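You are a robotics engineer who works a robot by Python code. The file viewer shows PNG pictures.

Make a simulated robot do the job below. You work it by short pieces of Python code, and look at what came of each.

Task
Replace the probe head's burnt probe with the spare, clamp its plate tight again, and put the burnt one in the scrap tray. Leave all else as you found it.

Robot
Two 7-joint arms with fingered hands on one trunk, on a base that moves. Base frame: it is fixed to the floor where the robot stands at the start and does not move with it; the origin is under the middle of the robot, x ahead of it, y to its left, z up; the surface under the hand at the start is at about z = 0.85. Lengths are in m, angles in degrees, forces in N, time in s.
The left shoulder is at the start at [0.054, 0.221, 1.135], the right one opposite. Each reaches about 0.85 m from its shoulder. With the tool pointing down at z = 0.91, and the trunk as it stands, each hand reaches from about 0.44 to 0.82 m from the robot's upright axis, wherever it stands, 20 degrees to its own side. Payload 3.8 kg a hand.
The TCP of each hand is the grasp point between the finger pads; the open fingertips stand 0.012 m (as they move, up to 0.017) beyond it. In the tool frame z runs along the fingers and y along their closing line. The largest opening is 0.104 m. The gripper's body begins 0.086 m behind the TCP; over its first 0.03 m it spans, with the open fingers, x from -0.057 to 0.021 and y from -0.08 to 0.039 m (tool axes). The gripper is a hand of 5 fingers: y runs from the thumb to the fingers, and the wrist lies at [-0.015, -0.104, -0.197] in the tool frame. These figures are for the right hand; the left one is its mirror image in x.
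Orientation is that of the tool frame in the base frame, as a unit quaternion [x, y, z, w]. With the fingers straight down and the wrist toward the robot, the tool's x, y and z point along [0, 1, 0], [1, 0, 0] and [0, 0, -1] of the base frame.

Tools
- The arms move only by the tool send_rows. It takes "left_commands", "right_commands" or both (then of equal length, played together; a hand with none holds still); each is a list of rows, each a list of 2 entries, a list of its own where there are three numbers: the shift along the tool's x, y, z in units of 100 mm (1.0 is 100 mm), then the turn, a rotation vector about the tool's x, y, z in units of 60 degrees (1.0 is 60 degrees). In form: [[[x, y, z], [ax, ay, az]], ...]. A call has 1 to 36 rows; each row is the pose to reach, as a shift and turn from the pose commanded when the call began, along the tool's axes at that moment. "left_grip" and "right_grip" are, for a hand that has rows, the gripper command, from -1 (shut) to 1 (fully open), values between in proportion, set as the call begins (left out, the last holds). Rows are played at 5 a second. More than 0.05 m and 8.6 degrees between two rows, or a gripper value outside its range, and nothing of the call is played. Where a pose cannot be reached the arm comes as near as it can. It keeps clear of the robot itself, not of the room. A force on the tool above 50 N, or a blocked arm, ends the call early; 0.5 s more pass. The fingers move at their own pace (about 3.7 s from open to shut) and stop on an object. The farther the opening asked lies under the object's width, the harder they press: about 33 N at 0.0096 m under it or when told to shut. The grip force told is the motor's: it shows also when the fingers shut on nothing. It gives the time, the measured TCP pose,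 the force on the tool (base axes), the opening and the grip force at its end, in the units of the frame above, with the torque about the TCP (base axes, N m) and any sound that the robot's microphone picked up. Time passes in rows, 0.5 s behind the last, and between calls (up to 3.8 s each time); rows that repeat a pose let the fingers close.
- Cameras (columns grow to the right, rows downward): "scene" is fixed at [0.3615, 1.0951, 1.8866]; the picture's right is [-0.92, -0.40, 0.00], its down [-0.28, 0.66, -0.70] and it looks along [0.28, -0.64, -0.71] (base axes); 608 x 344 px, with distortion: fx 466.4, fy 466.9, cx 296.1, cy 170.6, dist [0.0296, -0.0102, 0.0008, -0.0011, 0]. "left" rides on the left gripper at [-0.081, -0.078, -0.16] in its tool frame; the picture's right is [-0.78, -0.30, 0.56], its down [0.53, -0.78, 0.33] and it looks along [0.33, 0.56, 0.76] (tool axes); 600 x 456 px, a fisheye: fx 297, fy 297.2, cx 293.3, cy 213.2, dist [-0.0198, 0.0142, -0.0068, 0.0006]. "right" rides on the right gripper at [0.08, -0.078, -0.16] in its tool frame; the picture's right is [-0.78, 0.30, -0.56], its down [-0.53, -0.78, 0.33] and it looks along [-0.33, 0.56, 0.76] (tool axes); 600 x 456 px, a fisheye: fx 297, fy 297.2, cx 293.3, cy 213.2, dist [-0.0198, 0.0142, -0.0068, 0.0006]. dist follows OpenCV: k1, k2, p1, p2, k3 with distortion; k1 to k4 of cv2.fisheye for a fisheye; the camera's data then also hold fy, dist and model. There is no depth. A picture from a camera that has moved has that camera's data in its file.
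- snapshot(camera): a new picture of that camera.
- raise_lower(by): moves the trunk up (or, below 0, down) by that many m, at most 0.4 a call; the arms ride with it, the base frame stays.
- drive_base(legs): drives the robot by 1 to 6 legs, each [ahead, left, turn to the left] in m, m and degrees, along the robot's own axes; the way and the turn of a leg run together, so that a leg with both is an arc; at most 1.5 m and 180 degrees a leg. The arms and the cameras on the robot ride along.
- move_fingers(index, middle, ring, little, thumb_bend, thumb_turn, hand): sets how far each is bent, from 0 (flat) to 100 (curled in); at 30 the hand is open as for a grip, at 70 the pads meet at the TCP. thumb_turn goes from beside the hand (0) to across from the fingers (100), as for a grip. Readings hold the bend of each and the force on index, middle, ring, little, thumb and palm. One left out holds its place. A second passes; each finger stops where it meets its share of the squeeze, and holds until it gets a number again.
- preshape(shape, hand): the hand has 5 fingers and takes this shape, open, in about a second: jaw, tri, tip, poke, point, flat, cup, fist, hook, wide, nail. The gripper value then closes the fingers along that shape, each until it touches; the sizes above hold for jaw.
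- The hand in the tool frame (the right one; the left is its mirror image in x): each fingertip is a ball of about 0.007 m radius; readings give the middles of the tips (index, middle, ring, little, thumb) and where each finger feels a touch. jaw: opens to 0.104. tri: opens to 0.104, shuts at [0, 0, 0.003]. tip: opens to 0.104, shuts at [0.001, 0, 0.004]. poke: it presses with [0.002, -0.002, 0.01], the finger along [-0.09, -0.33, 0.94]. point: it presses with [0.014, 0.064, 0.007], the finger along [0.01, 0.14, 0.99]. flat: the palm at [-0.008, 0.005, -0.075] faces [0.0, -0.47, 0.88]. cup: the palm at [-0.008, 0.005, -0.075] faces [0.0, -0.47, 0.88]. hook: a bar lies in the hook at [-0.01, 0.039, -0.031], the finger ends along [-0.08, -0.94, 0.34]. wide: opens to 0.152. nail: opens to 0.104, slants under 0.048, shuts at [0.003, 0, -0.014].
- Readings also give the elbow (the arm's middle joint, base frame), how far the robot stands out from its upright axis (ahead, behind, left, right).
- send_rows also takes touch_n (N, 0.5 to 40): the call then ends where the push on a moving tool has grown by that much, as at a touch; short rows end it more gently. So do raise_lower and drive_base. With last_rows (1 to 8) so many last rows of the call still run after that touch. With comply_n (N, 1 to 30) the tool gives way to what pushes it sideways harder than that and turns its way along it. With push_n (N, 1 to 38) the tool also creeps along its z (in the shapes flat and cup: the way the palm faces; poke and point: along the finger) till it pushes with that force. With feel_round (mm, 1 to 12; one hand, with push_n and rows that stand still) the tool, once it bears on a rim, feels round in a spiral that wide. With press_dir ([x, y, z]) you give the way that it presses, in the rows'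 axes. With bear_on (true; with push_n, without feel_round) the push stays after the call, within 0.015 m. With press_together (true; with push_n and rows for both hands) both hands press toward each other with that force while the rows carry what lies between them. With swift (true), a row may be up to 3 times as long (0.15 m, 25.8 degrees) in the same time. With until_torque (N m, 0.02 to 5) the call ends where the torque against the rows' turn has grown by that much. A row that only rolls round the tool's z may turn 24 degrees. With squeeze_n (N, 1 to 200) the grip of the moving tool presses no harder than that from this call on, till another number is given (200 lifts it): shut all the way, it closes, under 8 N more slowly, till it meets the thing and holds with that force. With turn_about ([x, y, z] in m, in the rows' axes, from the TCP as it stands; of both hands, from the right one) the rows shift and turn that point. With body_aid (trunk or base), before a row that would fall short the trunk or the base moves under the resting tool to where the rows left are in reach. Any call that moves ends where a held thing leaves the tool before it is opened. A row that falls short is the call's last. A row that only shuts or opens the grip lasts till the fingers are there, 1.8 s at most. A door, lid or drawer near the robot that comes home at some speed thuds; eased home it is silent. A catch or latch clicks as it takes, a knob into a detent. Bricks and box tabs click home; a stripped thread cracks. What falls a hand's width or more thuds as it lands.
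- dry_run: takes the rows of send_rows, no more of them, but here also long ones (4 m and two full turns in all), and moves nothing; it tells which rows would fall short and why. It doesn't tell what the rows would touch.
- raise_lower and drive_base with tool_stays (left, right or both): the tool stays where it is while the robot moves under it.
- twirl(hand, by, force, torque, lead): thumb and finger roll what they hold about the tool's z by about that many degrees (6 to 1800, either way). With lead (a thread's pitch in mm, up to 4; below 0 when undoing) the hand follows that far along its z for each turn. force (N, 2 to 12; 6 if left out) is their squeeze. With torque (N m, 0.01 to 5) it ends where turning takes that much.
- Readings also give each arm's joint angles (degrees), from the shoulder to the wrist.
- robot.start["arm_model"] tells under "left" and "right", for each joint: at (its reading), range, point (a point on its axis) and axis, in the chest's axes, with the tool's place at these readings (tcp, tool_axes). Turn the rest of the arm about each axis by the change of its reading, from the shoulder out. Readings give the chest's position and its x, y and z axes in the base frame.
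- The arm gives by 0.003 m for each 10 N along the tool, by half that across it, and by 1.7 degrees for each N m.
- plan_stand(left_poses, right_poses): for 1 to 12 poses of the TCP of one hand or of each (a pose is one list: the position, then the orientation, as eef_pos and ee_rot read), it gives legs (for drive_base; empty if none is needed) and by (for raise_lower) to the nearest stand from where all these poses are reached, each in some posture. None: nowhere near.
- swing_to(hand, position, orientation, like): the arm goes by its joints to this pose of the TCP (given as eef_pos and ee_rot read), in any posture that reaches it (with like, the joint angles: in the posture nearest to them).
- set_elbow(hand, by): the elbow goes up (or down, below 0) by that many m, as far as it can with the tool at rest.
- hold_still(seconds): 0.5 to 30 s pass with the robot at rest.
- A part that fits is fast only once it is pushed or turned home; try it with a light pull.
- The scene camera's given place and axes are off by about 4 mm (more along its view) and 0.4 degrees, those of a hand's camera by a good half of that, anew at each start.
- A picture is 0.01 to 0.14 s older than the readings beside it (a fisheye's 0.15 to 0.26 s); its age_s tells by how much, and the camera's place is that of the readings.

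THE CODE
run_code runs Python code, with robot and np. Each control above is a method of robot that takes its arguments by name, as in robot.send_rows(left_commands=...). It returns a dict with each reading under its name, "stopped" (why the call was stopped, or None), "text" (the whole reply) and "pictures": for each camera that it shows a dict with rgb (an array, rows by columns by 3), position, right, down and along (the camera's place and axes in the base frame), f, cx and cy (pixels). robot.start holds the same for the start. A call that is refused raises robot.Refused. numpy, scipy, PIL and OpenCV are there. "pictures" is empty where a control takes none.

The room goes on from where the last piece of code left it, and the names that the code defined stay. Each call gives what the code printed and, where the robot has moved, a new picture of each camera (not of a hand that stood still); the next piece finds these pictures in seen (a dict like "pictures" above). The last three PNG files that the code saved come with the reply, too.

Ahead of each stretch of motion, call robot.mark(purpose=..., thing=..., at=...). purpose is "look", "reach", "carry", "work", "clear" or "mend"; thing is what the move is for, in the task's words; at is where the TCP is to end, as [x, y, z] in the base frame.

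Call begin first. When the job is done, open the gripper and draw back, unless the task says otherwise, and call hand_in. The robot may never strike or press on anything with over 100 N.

Request:
begin()

```text
The code runs in /workdir/runs/start0.
clock: 0.0
left_eef_pos: [0.5474, 0.2831, 1.0117]
left_ee_rot: [0.707, 0.707, 0.0, 0.0]
left_contact_force: [-0.5, 0.1, -0.3]
left_ft_torque: [0.02, 0.0, -0.01]
left_width: 0.1037
left_grip_force: 0.0
left_shape: jaw
left_bend: [30.0, 30.0, 30.0, 30.0, 30.0, 97.0]
left_finger forces: [0.1, 0.1, 0.0, 0.0, 0.0, 0.1]
left_fingertips: [[-0.0056, 0.0584, 0.0029], [0.0116, 0.0586, 0.0046], [0.0275, 0.0597, 0.0001], [0.0428, 0.0568, -0.0198], [-0.0006, -0.0596, 0.0019]]
left_joint angles: [49.5, 35.7, -8.6, 110.7, 37.3, -105.3, 19.3]
left_elbow: [0.2312, 0.3873, 0.9689]
right_eef_pos: [0.4858, -0.1036, 1.0677]
right_ee_rot: [0.707, 0.707, 0.001, 0.0]
right_contact_force: [0.3, -0.1, -0.3]
right_ft_torque: [-0.02, 0.02, -0.02]
right_width: 0.1037
right_grip_force: 0.1
right_shape: jaw
right_bend: [30.0, 30.0, 30.0, 30.0, 30.0, 97.0]
right_finger forces: [0.0, 0.0, 0.0, 0.1, 0.0, 0.1]
right_fingertips: [[0.0056, 0.0578, 0.0026], [-0.0106, 0.0587, 0.0037], [-0.0281, 0.059, 0.0003], [-0.0433, 0.0575, -0.019], [0.0003, -0.0588, 0.0023]]
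right_joint angles: [89.8, 41.5, -57.0, 119.0, -119.8, 104.0, -116.2]
right_elbow: [0.2909, -0.3961, 1.1161]
trunk travel left (down, up): [-0.214, 0.242]
robot x, y, heading: [0.0, -0.0036, 0.1]
stands out: [0.623, 0.316, 0.462, 0.468]
chest position: [0.0154, 0.0003, 1.1408]
chest axes: [[0.988, 0.0, -0.1542], [0.0, 1.0, 0.0], [0.1542, 0.0, 0.988]]
at 0 s; pictures: scene, right, left
```

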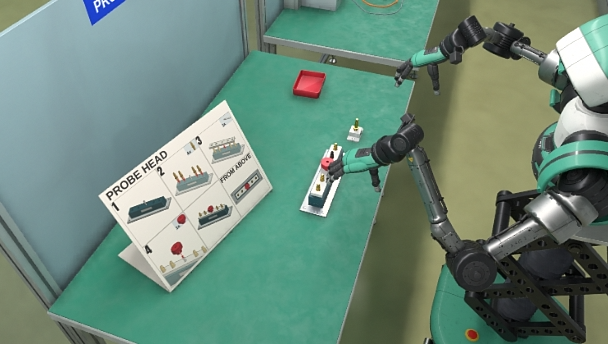

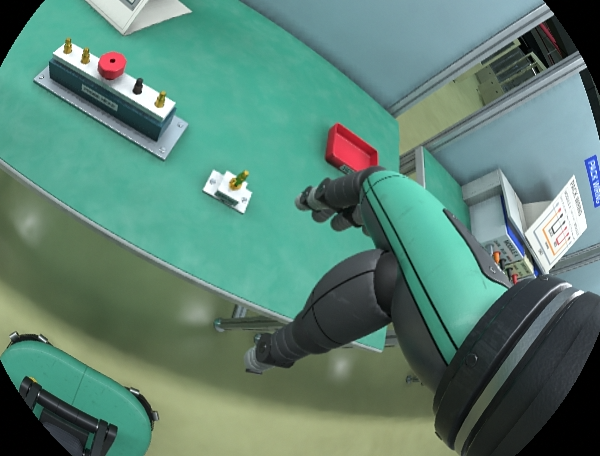

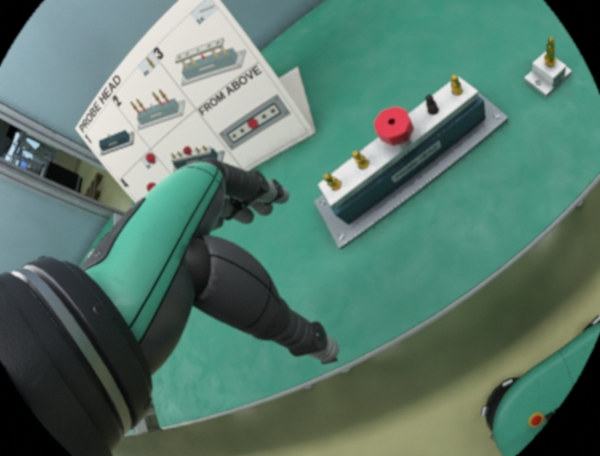

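```python
import cv2, json
from PIL import Image
print(robot.start.keys())
P=robot.start['pictures']
for k,v in P.items():
    print(k,{a:(b if a!='rgb' else b.shape) for a,b in v.items()})
def crop(pic,box,s,name):
    im=Image.fromarray(pic['rgb']).crop(box)
    im=im.resize((im.width*s,im.height*s),Image.BICUBIC); im.save(name)
crop(P['scene'],(90,90,290,300),5,'a.png')
crop(P['left'],(60,0,330,220),4,'b.png')
crop(P['right'],(20,20,270,230),4,'c.png')
print(robot.start['arm_model'])
```

```text
dict_keys(['stopped', 'text', 'clock', 'left_eef_pos', 'left_ee_rot', 'left_contact_force', 'left_ft_torque', 'left_width', 'left_grip_force', 'left_shape', 'left_bend', 'left_finger forces', 'left_fingertips', 'left_joint angles', 'left_elbow', 'right_eef_pos', 'right_ee_rot', 'right_contact_force', 'right_ft_torque', 'right_width', 'right_grip_force', 'right_shape', 'right_bend', 'right_finger forces', 'right_fingertips', 'right_joint angles', 'right_elbow', 'trunk travel left (down, up)', 'robot x, y, heading', 'stands out', 'chest position', 'chest axes', 'pictures', 'arm_model'])
scene {'position': array([0.3615, 1.0951, 1.8866]), 'right': array([-0.9183, -0.3958,  0.    ]), 'down': array([-0.2824,  0.6552, -0.7007]), 'along': array([ 0.2774, -0.6435, -0.7134]), 'f': 466.4, 'cx': 296.1, 'cy': 170.6, 'fy': 466.9, 'dist': array([ 0.0296, -0.0102,  0.0008, -0.0011,  0.    ]), 'model': 'radial', 'age_s': 0.042, 'rgb': (344, 608, 3)}
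right {'position': array([ 0.4083, -0.0245,  1.2272]), 'right': array([ 0.2971, -0.7756,  0.557 ]), 'down': array([-0.7762, -0.5359, -0.3323]), 'along': array([ 0.5562, -0.3336, -0.7612]), 'f': 297.0, 'cx': 293.3, 'cy': 213.2, 'fy': 297.2, 'dist': array([-0.0198,  0.0142, -0.0068,  0.0006]), 'model': 'fisheye', 'age_s': 0.24, 'rgb': (456, 600, 3)}
left {'position': array([0.4689, 0.2025, 1.1739]), 'right': array([-0.2952, -0.7753, -0.5584]), 'down': array([-0.7771,  0.5348, -0.3319]), 'along': array([ 0.556 ,  0.3358, -0.7603]), 'f': 297.0, 'cx': 293.3, 'cy': 213.2, 'fy': 297.2, 'dist': array([-0.0198,  0.0142, -0.0068,  0.0006]), 'model': 'fisheye', 'age_s': 0.225, 'rgb': (456, 600, 3)}
{'left': {'at': [49.49, 35.66, -8.56, 110.7, 37.28, -105.34, 19.3], 'range': [[-66.0, 170.0], [-23.0, 147.0], [-147.0, 147.0], [2.0, 144.0], [-164.0, 164.0], [-115.0, 115.0], [-172.0, 172.0]], 'point': [[0.0396, 0.152, 0.0002], [0.0396, 0.2211, 0.0002], [0.0938, 0.2721, -0.046], [0.241, 0.3877, -0.1333], [0.3121, 0.3691, -0.0527], [0.4111, 0.2979, 0.134], [0.4506, 0.2979, 0.0957]], 'axis': [[0.0, -1.0, 0.0], [0.6494, 0.0, 0.7605], [-0.6179, -0.5829, 0.5276], [0.3417, -0.8035, -0.4875], [-0.4439, 0.3192, -0.8373], [-0.2297, -0.9437, -0.238], [-0.7178, -0.0008, 0.6963]], 'slides': [False, False, False, False, False, False, False], 'tcp': [0.5448, 0.2831, -0.0448], 'tool_axes': [[-0.0004, 1.0, 0.0008], [0.988, 0.0003, 0.1542], [0.1542, 0.0008, -0.988]]}, 'right': {'at': [89.79, 41.54, -56.99, 119.04, -119.79, 104.0, -116.18], 'range': [[-66.0, 170.0], [-23.0, 147.0], [-147.0, 147.0], [2.0, 144.0], [-164.0, 164.0], [-115.0, 115.0], [-172.0, 172.0]], 'point': [[0.0396, -0.1521, 0.0002], [0.0396, -0.2211, 0.0002], [0.1052, -0.2792, 0.0], [0.2747, -0.3962, 0.0155], [0.3152, -0.313, 0.0732], [0.3429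, -0.1188, 0.1793], [0.3824, -0.1188, 0.141]], 'axis': [[0.0, -1.0, 0.0], [-0.0034, 0.0, -1.0], [0.7485, -0.6631, -0.0025], [-0.3584, -0.4078, 0.8398], [0.1244, 0.8707, 0.4759], [-0.6249, 0.4413, -0.644], [0.7177, 0.0001, -0.6964]], 'slides': [False, False, False, False, False, False, False], 'tcp': [0.4765, -0.1037, 0.0005], 'tool_axes': [[0.0, 1.0, 0.0001], [0.9881, 0.0, 0.1541], [0.1541, 0.0001, -0.9881]]}}
at 0 s; pictures: a.png, b.png, c.png
```

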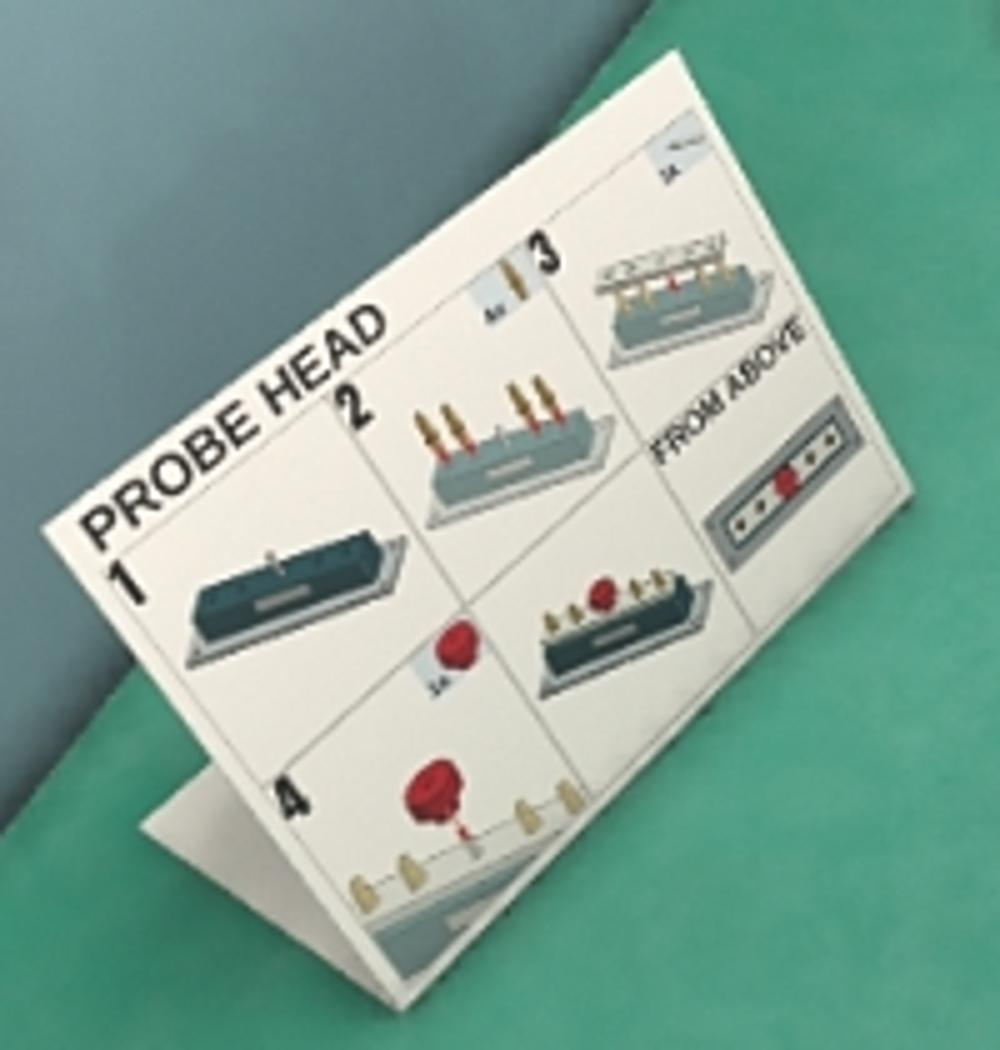

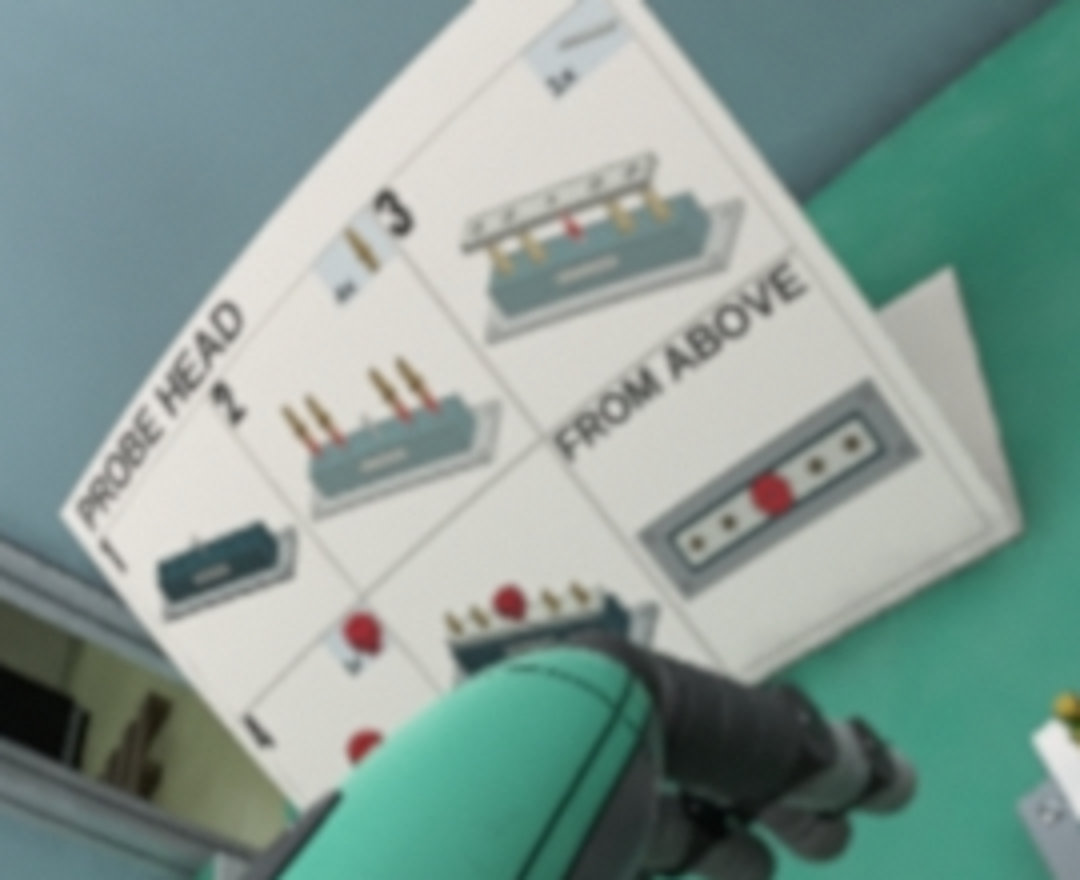

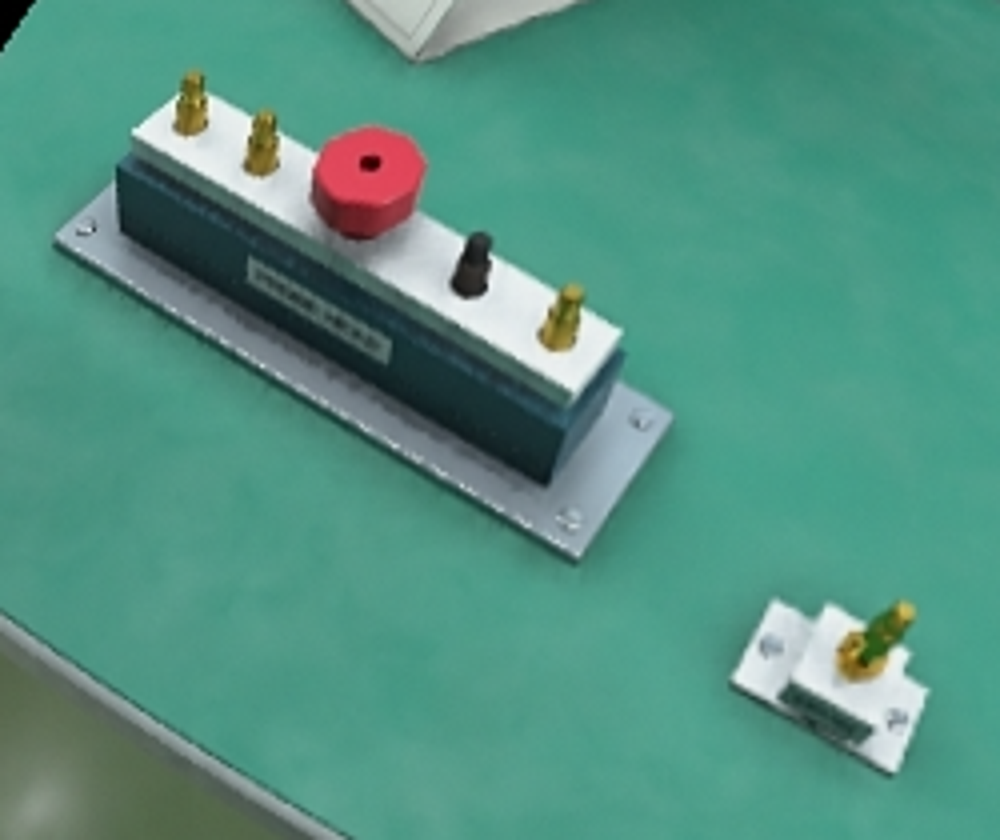

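```python
from scipy.spatial.transform import Rotation as Rot
from scipy.optimize import least_squares
def Kof(p): return np.array([[p['f'],0,p['cx']],[0,p['fy'],p['cy']],[0,0,1.]])
def Rof(p):
    R=np.array([p['right'],p['down'],p['along']]); u,s,vt=np.linalg.svd(R); return u@vt
def ray(p,uv):
    pt=np.array([[uv]],float)
    if p['model']=='fisheye':
        x=(uv[0]-p['cx'])/p['f']; y=(uv[1]-p['cy'])/p['fy']; td=np.hypot(x,y); t=td; k=p['dist']
        for _ in range(20):
            t=td/(1+k[0]*t**2+k[1]*t**4+k[2]*t**6+k[3]*t**8)
        d=np.array([np.sin(t)*x/td,np.sin(t)*y/td,np.cos(t)])
    else:
        n=cv2.undistortPoints(pt,Kof(p),p['dist'])[0,0]; d=np.array([n[0],n[1],1.]); d/=np.linalg.norm(d)
    return Rof(p).T@d
def proj(p,X):
    X=np.atleast_2d(np.array(X,float)); c=(X-p['position'])@Rof(p).T
    if p['model']=='fisheye':
        r=np.hypot(c[:,0],c[:,1]); t=np.arctan2(r,c[:,2]); k=p['dist']
        td=t*(1+k[0]*t**2+k[1]*t**4+k[2]*t**6+k[3]*t**8)
        return np.stack([p['cx']+p['f']*td*c[:,0]/r,p['cy']+p['fy']*td*c[:,1]/r],1)
    return cv2.projectPoints(c,np.zeros(3),np.zeros(3),Kof(p),p['dist'])[0][:,0]
def onz(p,uv,z):
    d=ray(p,uv); return p['position']+d*(z-p['position'][2])/d[2]
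def tri(obs):
    A=np.zeros((3,3));b=np.zeros(3)
    for p,uv in obs:
        d=ray(p,uv); M=np.eye(3)-np.outer(d,d); A+=M;b+=M@p['position']
    X=np.linalg.solve(A,b)
    return X,[np.round(proj(p,X)[0]-uv,1) for p,uv in obs]
def zoom(pic,box,s,name,pts=None,grid=10):
    im=Image.fromarray(pic['rgb']).crop(box)
    a=np.array(im.resize((im.width*s,im.height*s),Image.BICUBIC))
    for x in range((box[0]//grid+1)*grid,box[2],grid):
        X=int((x-box[0]+.5)*s); cv2.line(a,(X,0),(X,8),(255,255,0),1); cv2.putText(a,str(x),(X-12,20),0,.38,(255,255,0),1)
    for y in range((box[1]//grid+1)*grid,box[3],grid):
        Y=int((y-box[1]+.5)*s); cv2.line(a,(0,Y),(8,Y),(255,255,0),1); cv2.putText(a,str(y),(10,Y+4),0,.38,(255,255,0),1)
    if pts is not None:
        for u,v in proj(pic,pts):
            cv2.circle(a,(int((u-box[0]+.5)*s),int((v-box[1]+.5)*s)),1,(255,0,255),-1)
    Image.fromarray(a).save(name)
def uz(box,s,x,y): return (box[0]+x/s-.5,box[1]+y/s-.5)
P0=dict(P)
zoom(P['left'],(305,60,515,255),6,'a.png')
zoom(P['right'],(25,25,195,165),7,'b.png')
zoom(P['scene'],(280,60,380,225),7,'c.png')
```

```text
at 0 s; pictures: a.png, b.png, c.png
```

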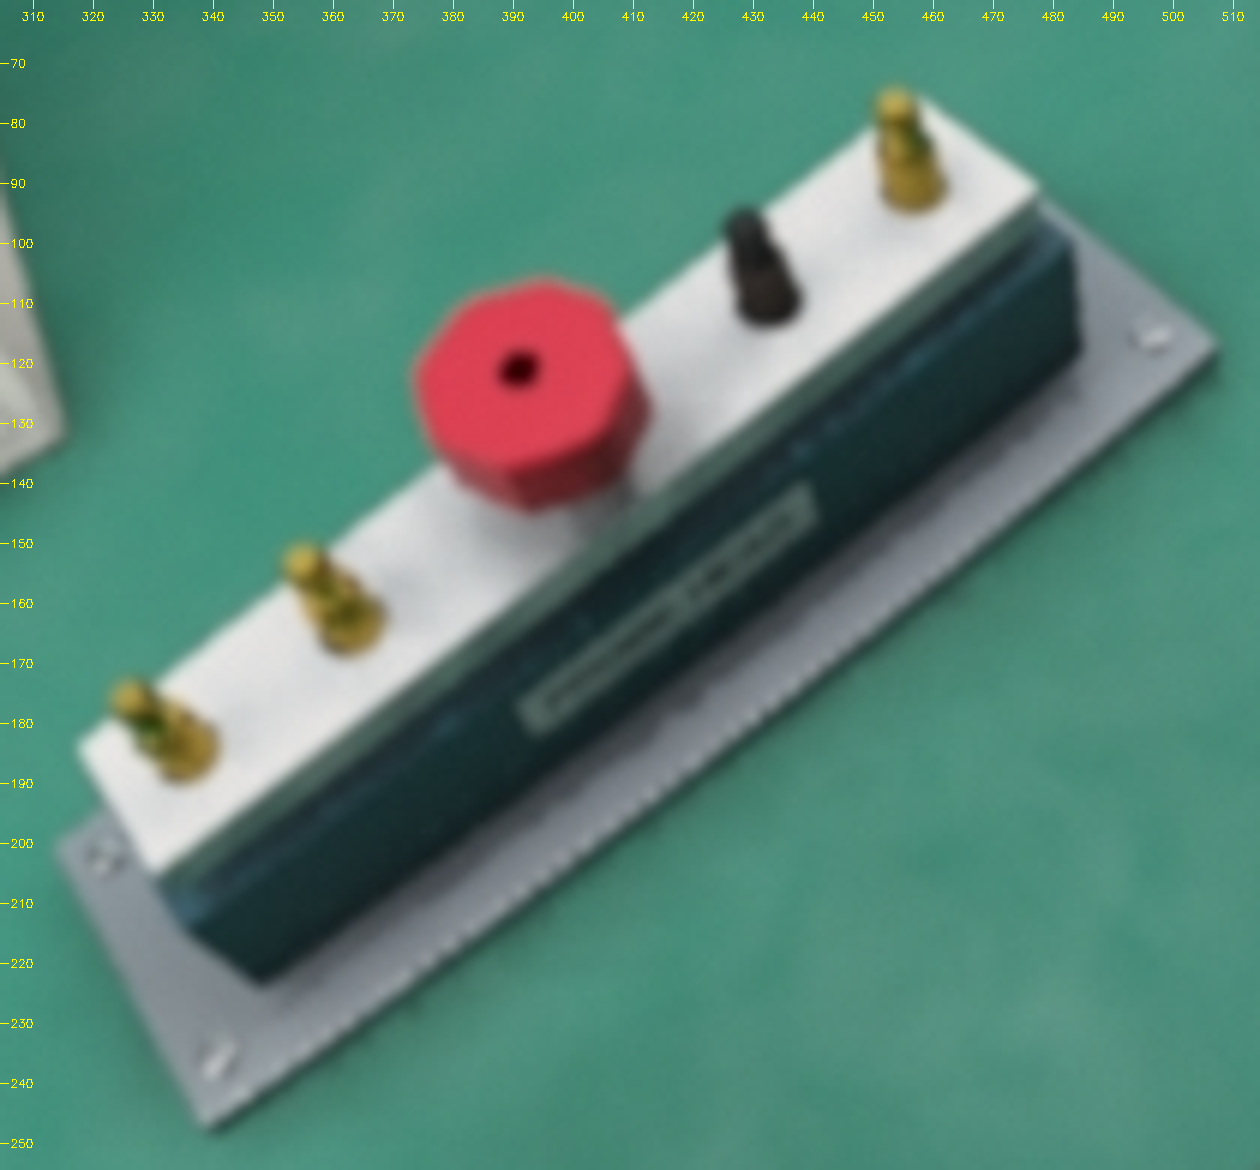

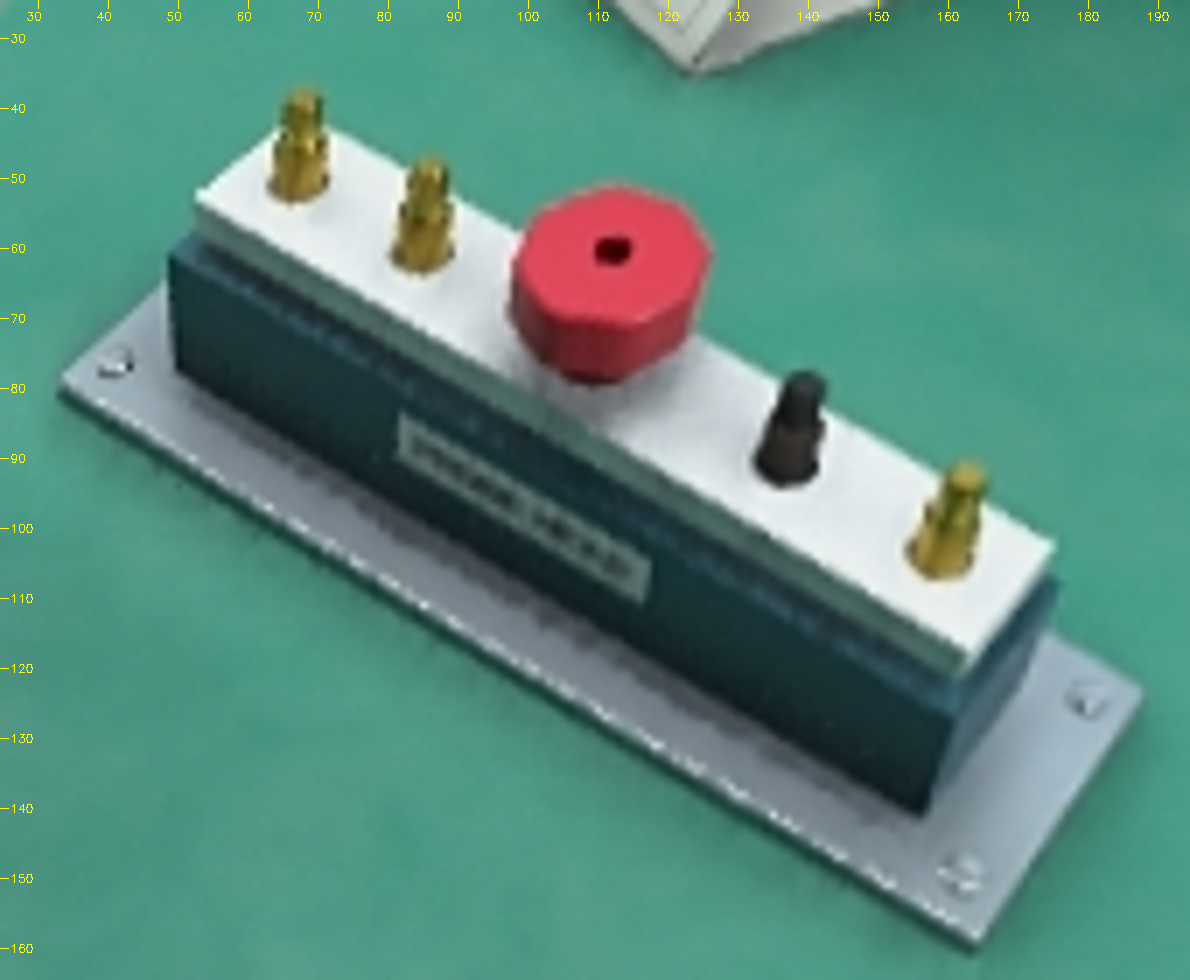

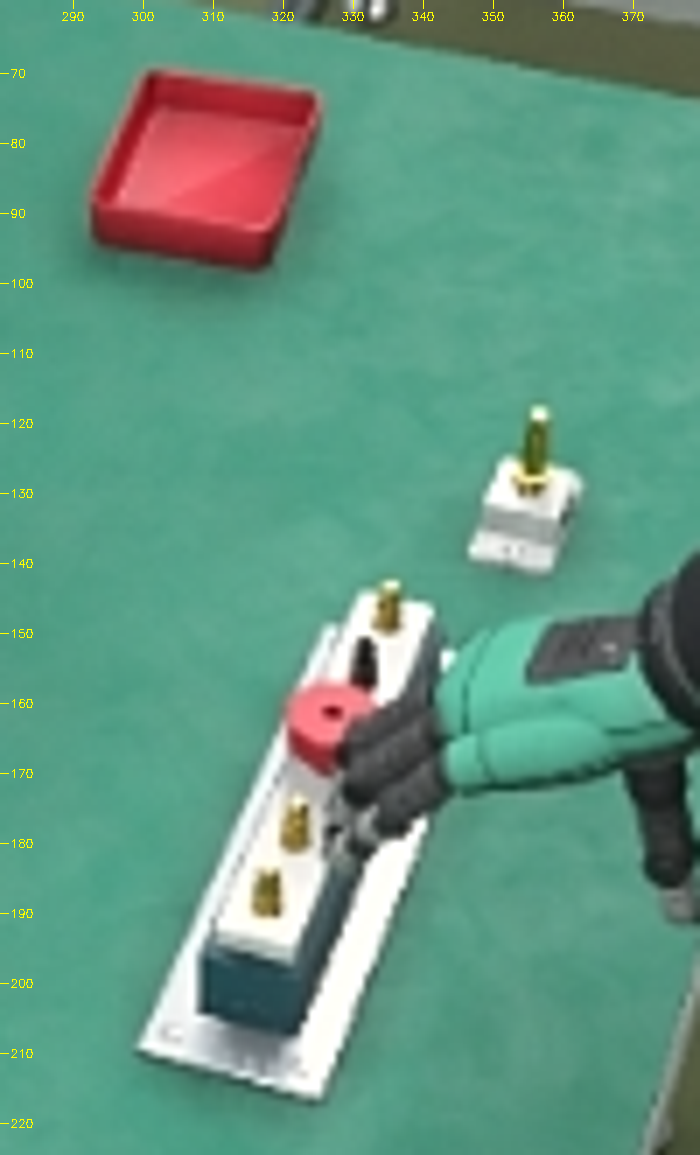

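```python
L=lambda x,y:(P0['left'],np.array(uz((305,60),6,x,y)))
Rr=lambda x,y:(P0['right'],np.array(uz((25,25),7,x,y)))
S=lambda x,y:(P0['scene'],np.array(uz((280,60),7,x,y)))
F={'nut':[L(519,369),Rr(613,250),S(332,712)],
'p1':[L(130,697),Rr(305,97),S(269,872)],
'p2':[L(303,562),Rr(431,166),S(298,801)],
'p3':[L(745,222),Rr(806,382),S(365,642)],
'p4':[L(895,103),Rr(967,474),S(391,586)],
'plNL':[L(156,877),Rr(195,196),S(293,948)],
'plFL':[L(77,746),S(214,936)],
'plNR':[L(1039,187),Rr(967,655),S(434,605)],
'plFR':[L(921,95),Rr(1057,543),S(362,594)],
'bNL':[L(207,1130),Rr(60,381),S(322,1098)],
'bNR':[L(1220,343),Rr(977,938)],
'bFR':[Rr(1143,691),S(330,625)],
'bFL':[L(54,846),S(138,1046)],
'sNL':[L(216,1059),Rr(115,362)],
'sNR':[L(1152,336),Rr(960,876)],
'blkNRtop':[L(1072,243),Rr(953,712)],
'blkNLtop':[L(190,930),Rr(168,256)],
'blkNLbot':[L(262,987),Rr(176,368)],
'blkNRbot':[L(1083,350),Rr(923,817)],
}
np.set_printoptions(precision=4,suppress=True,linewidth=160)
for k,o in F.items():
    X,e=tri(o); print(k,X,e, tri(o[:2])[0])
zoom(P['left'],(515,25,585,105),10,'a.png')
zoom(P['right'],(195,155,265,220),12,'b.png')
zoom(P['right'],(315,115,390,185),10,'c.png')
```

```text
nut [0.6633 0.1686 0.9363] [array([3.1, 2.5]), array([ 1.6, -2.9]), array([-0. ,  0.3])] [0.6652 0.1694 0.9337]
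p1 [0.6567 0.2575 0.931 ] [array([3. , 3.2]), array([ 1.4, -2.6]), array([-0.2, -0. ])] [0.6588 0.2588 0.9288]
p2 [0.659  0.2184 0.9322] [array([3.2, 2.3]), array([ 1.4, -2.9]), array([-0.1,  0.3])] [0.6617 0.2201 0.9286]
p3 [0.6669 0.1182 0.9311] [array([2.7, 2. ]), array([ 1.6, -2.7]), array([-0. ,  0.4])] [0.6684 0.1187 0.9286]
p4 [0.6695 0.0798 0.9313] [array([2.8, 2.2]), array([ 1.3, -2.5]), array([-0.2,  0.2])] [0.6714 0.08   0.929 ]
plNL [0.6386 0.2732 0.908 ] [array([2.9, 2.2]), array([ 1.5, -2.9]), array([0.1, 0.4])] [0.6415 0.2761 0.9031]
plFL [0.673  0.278  0.9102] [array([0.7, 2.6]), array([-0.7, -0.9])] [0.673  0.278  0.9102]
plNR [0.6543 0.0603 0.9074] [array([2.9, 1.9]), array([ 1.8, -3. ]), array([0. , 0.6])] [0.656  0.0606 0.904 ]
plFR [0.688  0.0629 0.9071] [array([2.1, 2.4]), array([ 1. , -1.9]), array([-0.2, -0.1])] [0.6894 0.0628 0.906 ]
bNL [0.6143 0.2997 0.8556] [array([3.2, 2.2]), array([ 1.1, -2.9]), array([-0.1,  0.3])] [0.619  0.3054 0.8459]
bNR [0.6358 0.0304 0.852 ] [array([1.4, 2.4]), array([ 1.5, -1.9])] [0.6358 0.0304 0.852 ]
bFR [0.7092 0.0358 0.8552] [array([ 0.8, -0.6]), array([0.3, 0.4])] [0.7092 0.0358 0.8552]
bFL [0.6932 0.3063 0.8618] [array([0.4, 1.4]), array([-0.4, -0.5])] [0.6932 0.3063 0.8618]
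sNL [0.6304 0.2963 0.8486] [array([1.5, 3.2]), array([ 1.8, -2.1])] [0.6304 0.2963 0.8486]
sNR [0.6459 0.0417 0.8526] [array([1.5, 2.6]), array([ 1.6, -2. ])] [0.6459 0.0417 0.8526]
blkNRtop [0.6515 0.0579 0.8906] [array([1.4, 2.4]), array([ 1.4, -1.8])] [0.6515 0.0579 0.8906]
blkNLtop [0.6355 0.2784 0.8892] [array([2. , 3.6]), array([ 2. , -2.5])] [0.6355 0.2784 0.8892]
blkNLbot [0.6375 0.2799 0.8509] [array([1.7, 3.3]), array([ 1.9, -2.3])] [0.6375 0.2799 0.8509]
blkNRbot [0.6526 0.0564 0.8528] [array([1.5, 2.6]), array([ 1.6, -2. ])] [0.6526 0.0564 0.8528]
at 0 s; pictures: a.png, b.png, c.png
```

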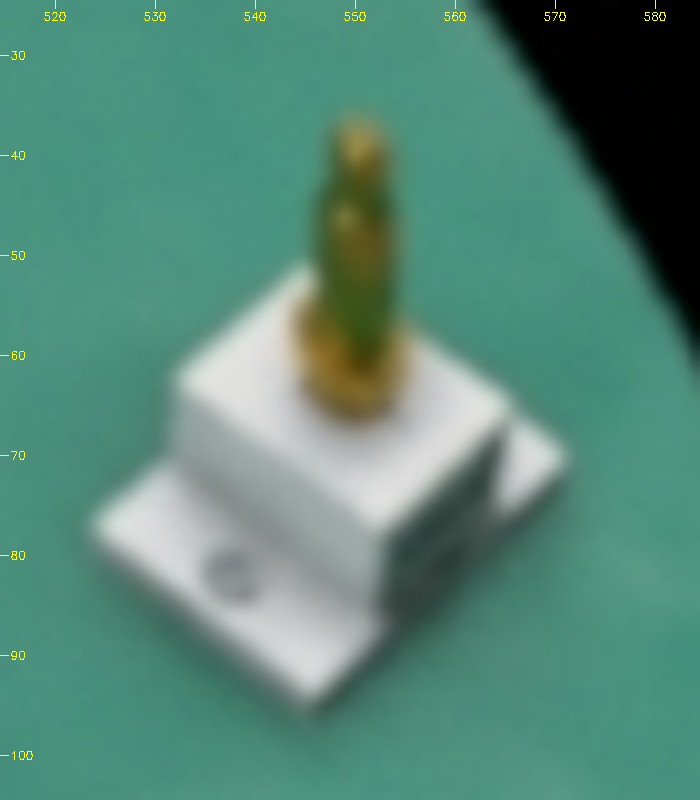

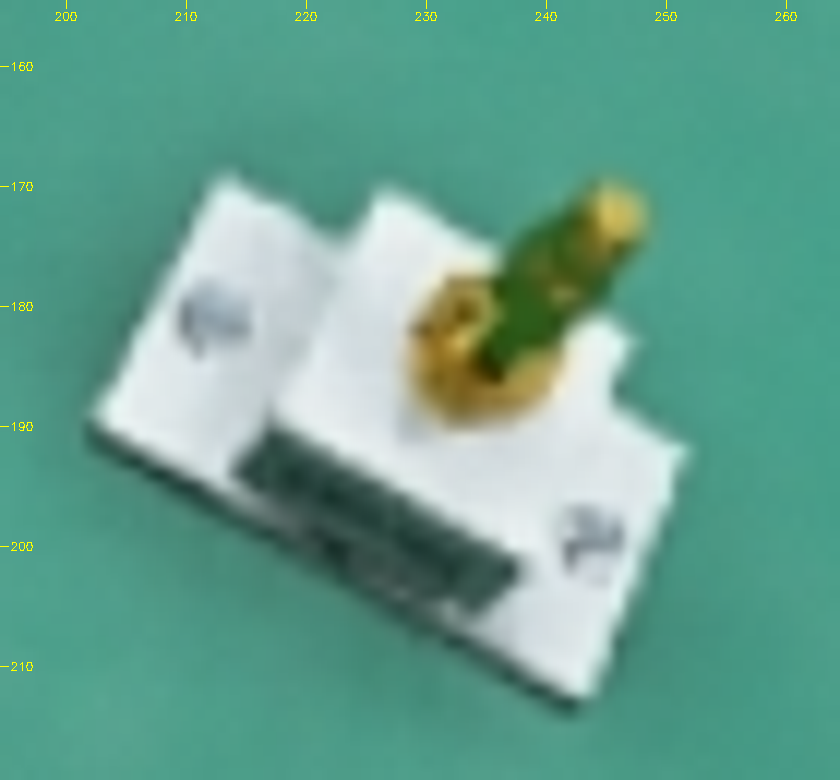

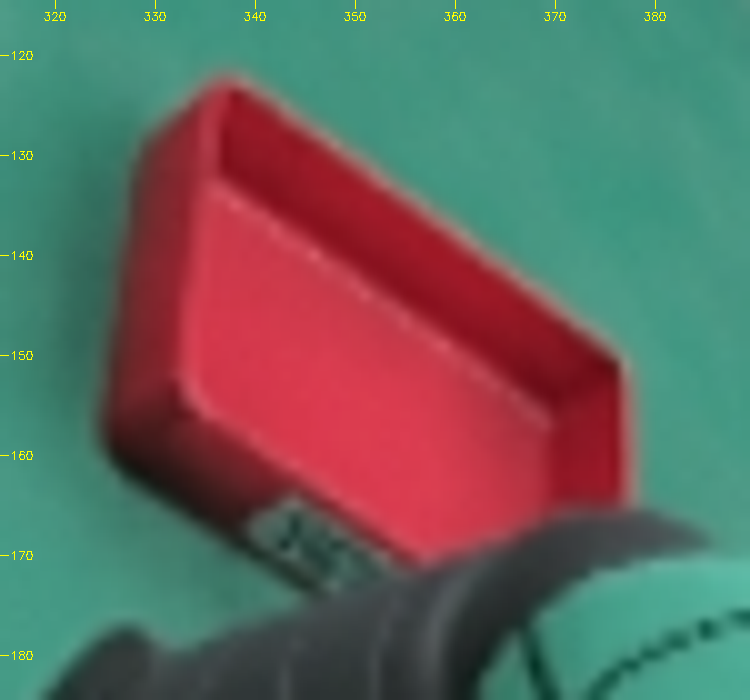

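```python
L2=lambda x,y:(P0['left'],np.array(uz((515,25),10,x,y)))
R2=lambda x,y:(P0['right'],np.array(uz((195,155),12,x,y)))
R3=lambda x,y:(P0['right'],np.array(uz((315,115),10,x,y)))
F.update({'sp':[L2(358,140),R2(617,210),S(540,413)],
'hNL':[L2(386,527),R2(274,417),S(484,502)],
'hNR':[L2(514,402),R2(528,570),S(582,483)],
'hFL':[L2(175,375),R2(385,183)],
'hbNL':[L2(310,708),R2(87,417),S(548,573)],
'hbNR':[L2(571,457),R2(588,700)],
'hbFL':[L2(88,525),R2(224,172),S(469,552)],
'tFL':[R3(222,75),S(93,203)],'tFR':[R3(628,358),S(146,70)],'tNL':[R3(186,400),S(275,227)]})
F['hNL']=F['hNL'][:2]; F['hFL'].append(S(484,502))
for k in ['sp','hNL','hNR','hFL','hbNL','hbNR','hbFL','tFL','tFR','tNL']:
    print(k,*tri(F[k]))
print(onz(P0['scene'],S(322,93)[1],0.875))
sc=P0['scene']['rgb']
src=np.float32([uz((90,90),5,*q) for q in [(42,527),(677,48),(915,492),(402,1012)]])
H=cv2.getPerspectiveTransform(src,np.float32([[0,0],[1400,0],[1400,1000],[0,1000]]))
acc=np.mean([robot.snapshot(camera='scene')['pictures']['scene']['rgb'].astype(float) for i in range(4)],0).astype(np.uint8)
Image.fromarray(cv2.warpPerspective(acc,H,(1400,1000),flags=cv2.INTER_LANCZOS4)).save('a.png')
for q in [(915,492),(402,1012),(140,826)]: print('board',onz(P0['scene'],uz((90,90),5,*q),0.85))
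for q in [(414,82),(380,200),(340,340),(250,53)]: print('table',onz(P0['scene'],q,0.85))
zoom(P0['right'],(230,160,400,390),5,'b.png',pts=None)
```

```text
sp [ 0.6514 -0.0759  0.9156] [array([2.3, 1.1]), array([ 1.2, -2. ]), array([-0.2,  0.5])]
hNL [ 0.6329 -0.0598  0.869 ] [array([1.3, 2.2]), array([ 1.4, -1.8])]
hNR [ 0.6332 -0.0946  0.8696] [array([2.2, 3.4]), array([ 0.4, -1.5]), array([-0.6, -0.7])]
hFL [ 0.668 -0.056  0.872] [array([1.8, 1.6]), array([ 1.2, -1.9]), array([-0.1,  0.3])]
hbNL [ 0.6291 -0.0413  0.8517] [array([1.9, 1. ]), array([ 1.3, -2. ]), array([-0. ,  0.5])]
hbNR [ 0.6352 -0.1141  0.8495] [array([1. , 1.7]), array([ 1.1, -1.4])]
hbFL [ 0.6686 -0.0388  0.8537] [array([2.5, 1.3]), array([ 1. , -2.1]), array([-0.3,  0.4])]
tFL [ 0.9316 -0.1973  0.8767] [array([ 0.2, -0.1]), array([0. , 0.1])]
tFR [ 0.9544 -0.3219  0.8774] [array([ 0., -0.]), array([0., 0.])]
tNL [ 0.8353 -0.2128  0.8781] [array([ 0.5, -0.2]), array([0.1, 0.3])]
[ 0.8588 -0.3428  0.875 ]
board [0.8008 0.255  0.85  ]
board [0.8848 0.669  0.85  ]
board [1.0736 0.6308 0.85  ]
table [ 0.5384 -0.4536  0.85  ]
table [0.4908 0.1735 0.85  ]
table [0.4571 0.6189 0.85  ]
table [ 1.2084 -0.3891  0.85  ]
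at 0 s; pictures: a.png, b.png
```

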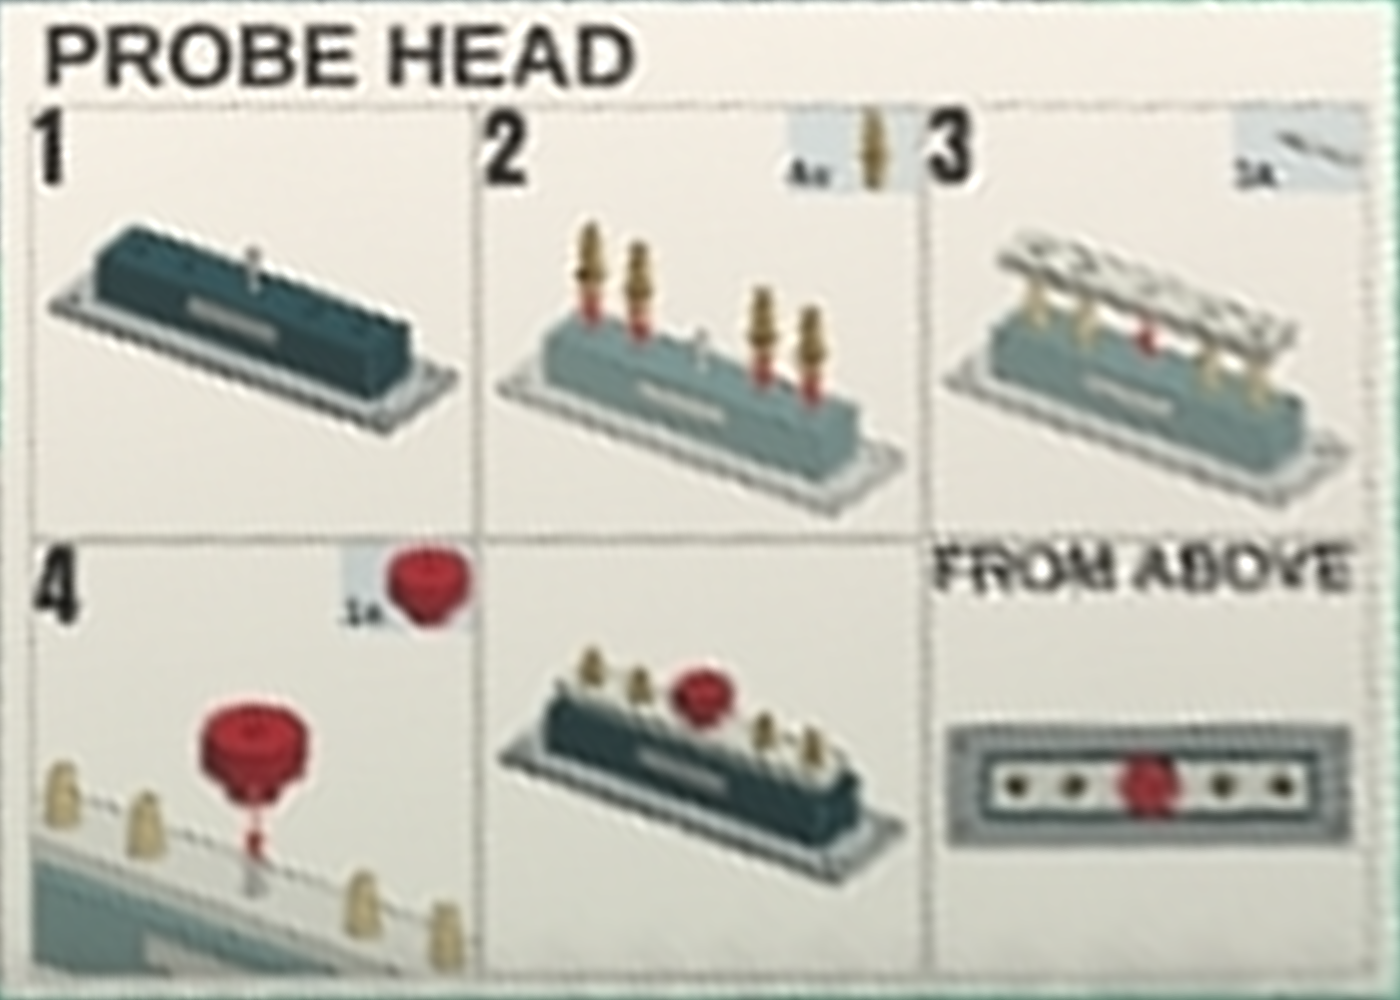

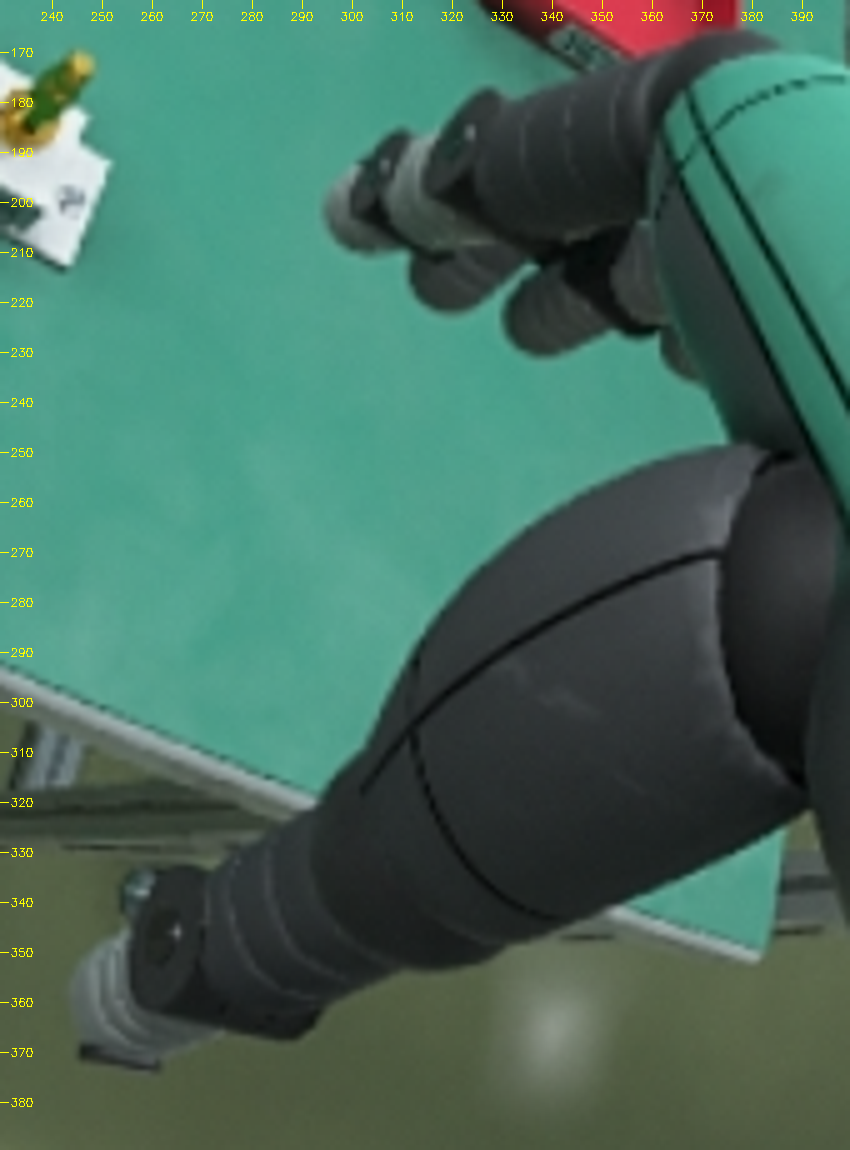

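```python
R0=Rot.from_matrix(np.array([[0,1,0],[1,0,0],[0,0,-1.]]).T)
def ori(yaw,pitch=0):  # yaw about base z, pitch: fingers lean forward
    return Rot.from_euler('z',yaw,degrees=True)*Rot.from_euler('y',-pitch,degrees=True)*R0
def pose(p,R): return list(map(float,p))+list(map(float,R.as_quat()))
o=ori(4.2)
print(robot.plan_stand(left_poses=[pose([.663,.169,.905],o),pose([.6,.36,.87],o),pose([.663,.169,.98],o)],
  right_poses=[pose([.667,.118,.92],o),pose([.667,.118,.99],o),pose([.651,-.076,.9],o)])['text'])
print(robot.plan_stand(left_poses=[pose([.663,.169,.905],o),pose([.6,.36,.87],o),pose([.663,.169,.98],o)],
  right_poses=[pose([.667,.118,.92],o),pose([.667,.118,.99],o),pose([.651,-.076,.9],o),pose([.885,-.265,.9],ori(0))])['text'])
for pit in (15,30,45):
  print(pit,robot.plan_stand(right_poses=[pose([.875,-.26,.9],ori(0,pit))])['text'])
print(robot.plan_stand(right_poses=[pose([.663,.169,.93],o)])['text'])
st=robot.start
for h in ('left','right'):
    R=Rot.from_quat(st[h+'_ee_rot']); T=np.array(st[h+'_eef_pos'])+R.apply(st[h+'_fingertips'])
    print(h,proj(P0[h],T), proj(P0['scene'],T))
    if h=='left': zoom(P0[h],(220,165,350,375),5,'a.png',pts=T)
    else: zoom(P0[h],(235,170,375,380),5,'b.png',pts=T)
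```

```text
legs: [[0.075, 0.075, 0.0]]
by: 0.0
legs: [[0.225, -0.075, 0.0]]
by: 0.0
15 legs: [[0.15, 0.0, 0.0]]
by: -0.1
30 legs: [[0.15, 0.0, 0.0]]
by: 0.0
45 legs: [[0.075, 0.0, 0.0]]
by: -0.1
legs: [[0.075, 0.075, 0.0]]
by: -0.1
left [[284.9611 198.1999]
 [269.4671 210.8511]
 [250.9387 218.5657]
 [220.8177 223.7149]
 [333.5906 351.797 ]] [[334.0528 174.5981]
 [331.6665 179.4153]
 [329.2117 182.2238]
 [328.5634 181.2347]
 [377.1891 188.9041]]
right [[302.5567 197.5019]
 [318.0066 208.7559]
 [337.1481 218.9947]
 [367.3164 223.0116]
 [253.3401 351.9107]] [[397.5284  84.8748]
 [398.5541  82.2348]
 [400.1034  78.2123]
 [402.8872  70.3172]
 [436.8563  92.9961]]
at 0 s; pictures: scene, a.png, b.png
```

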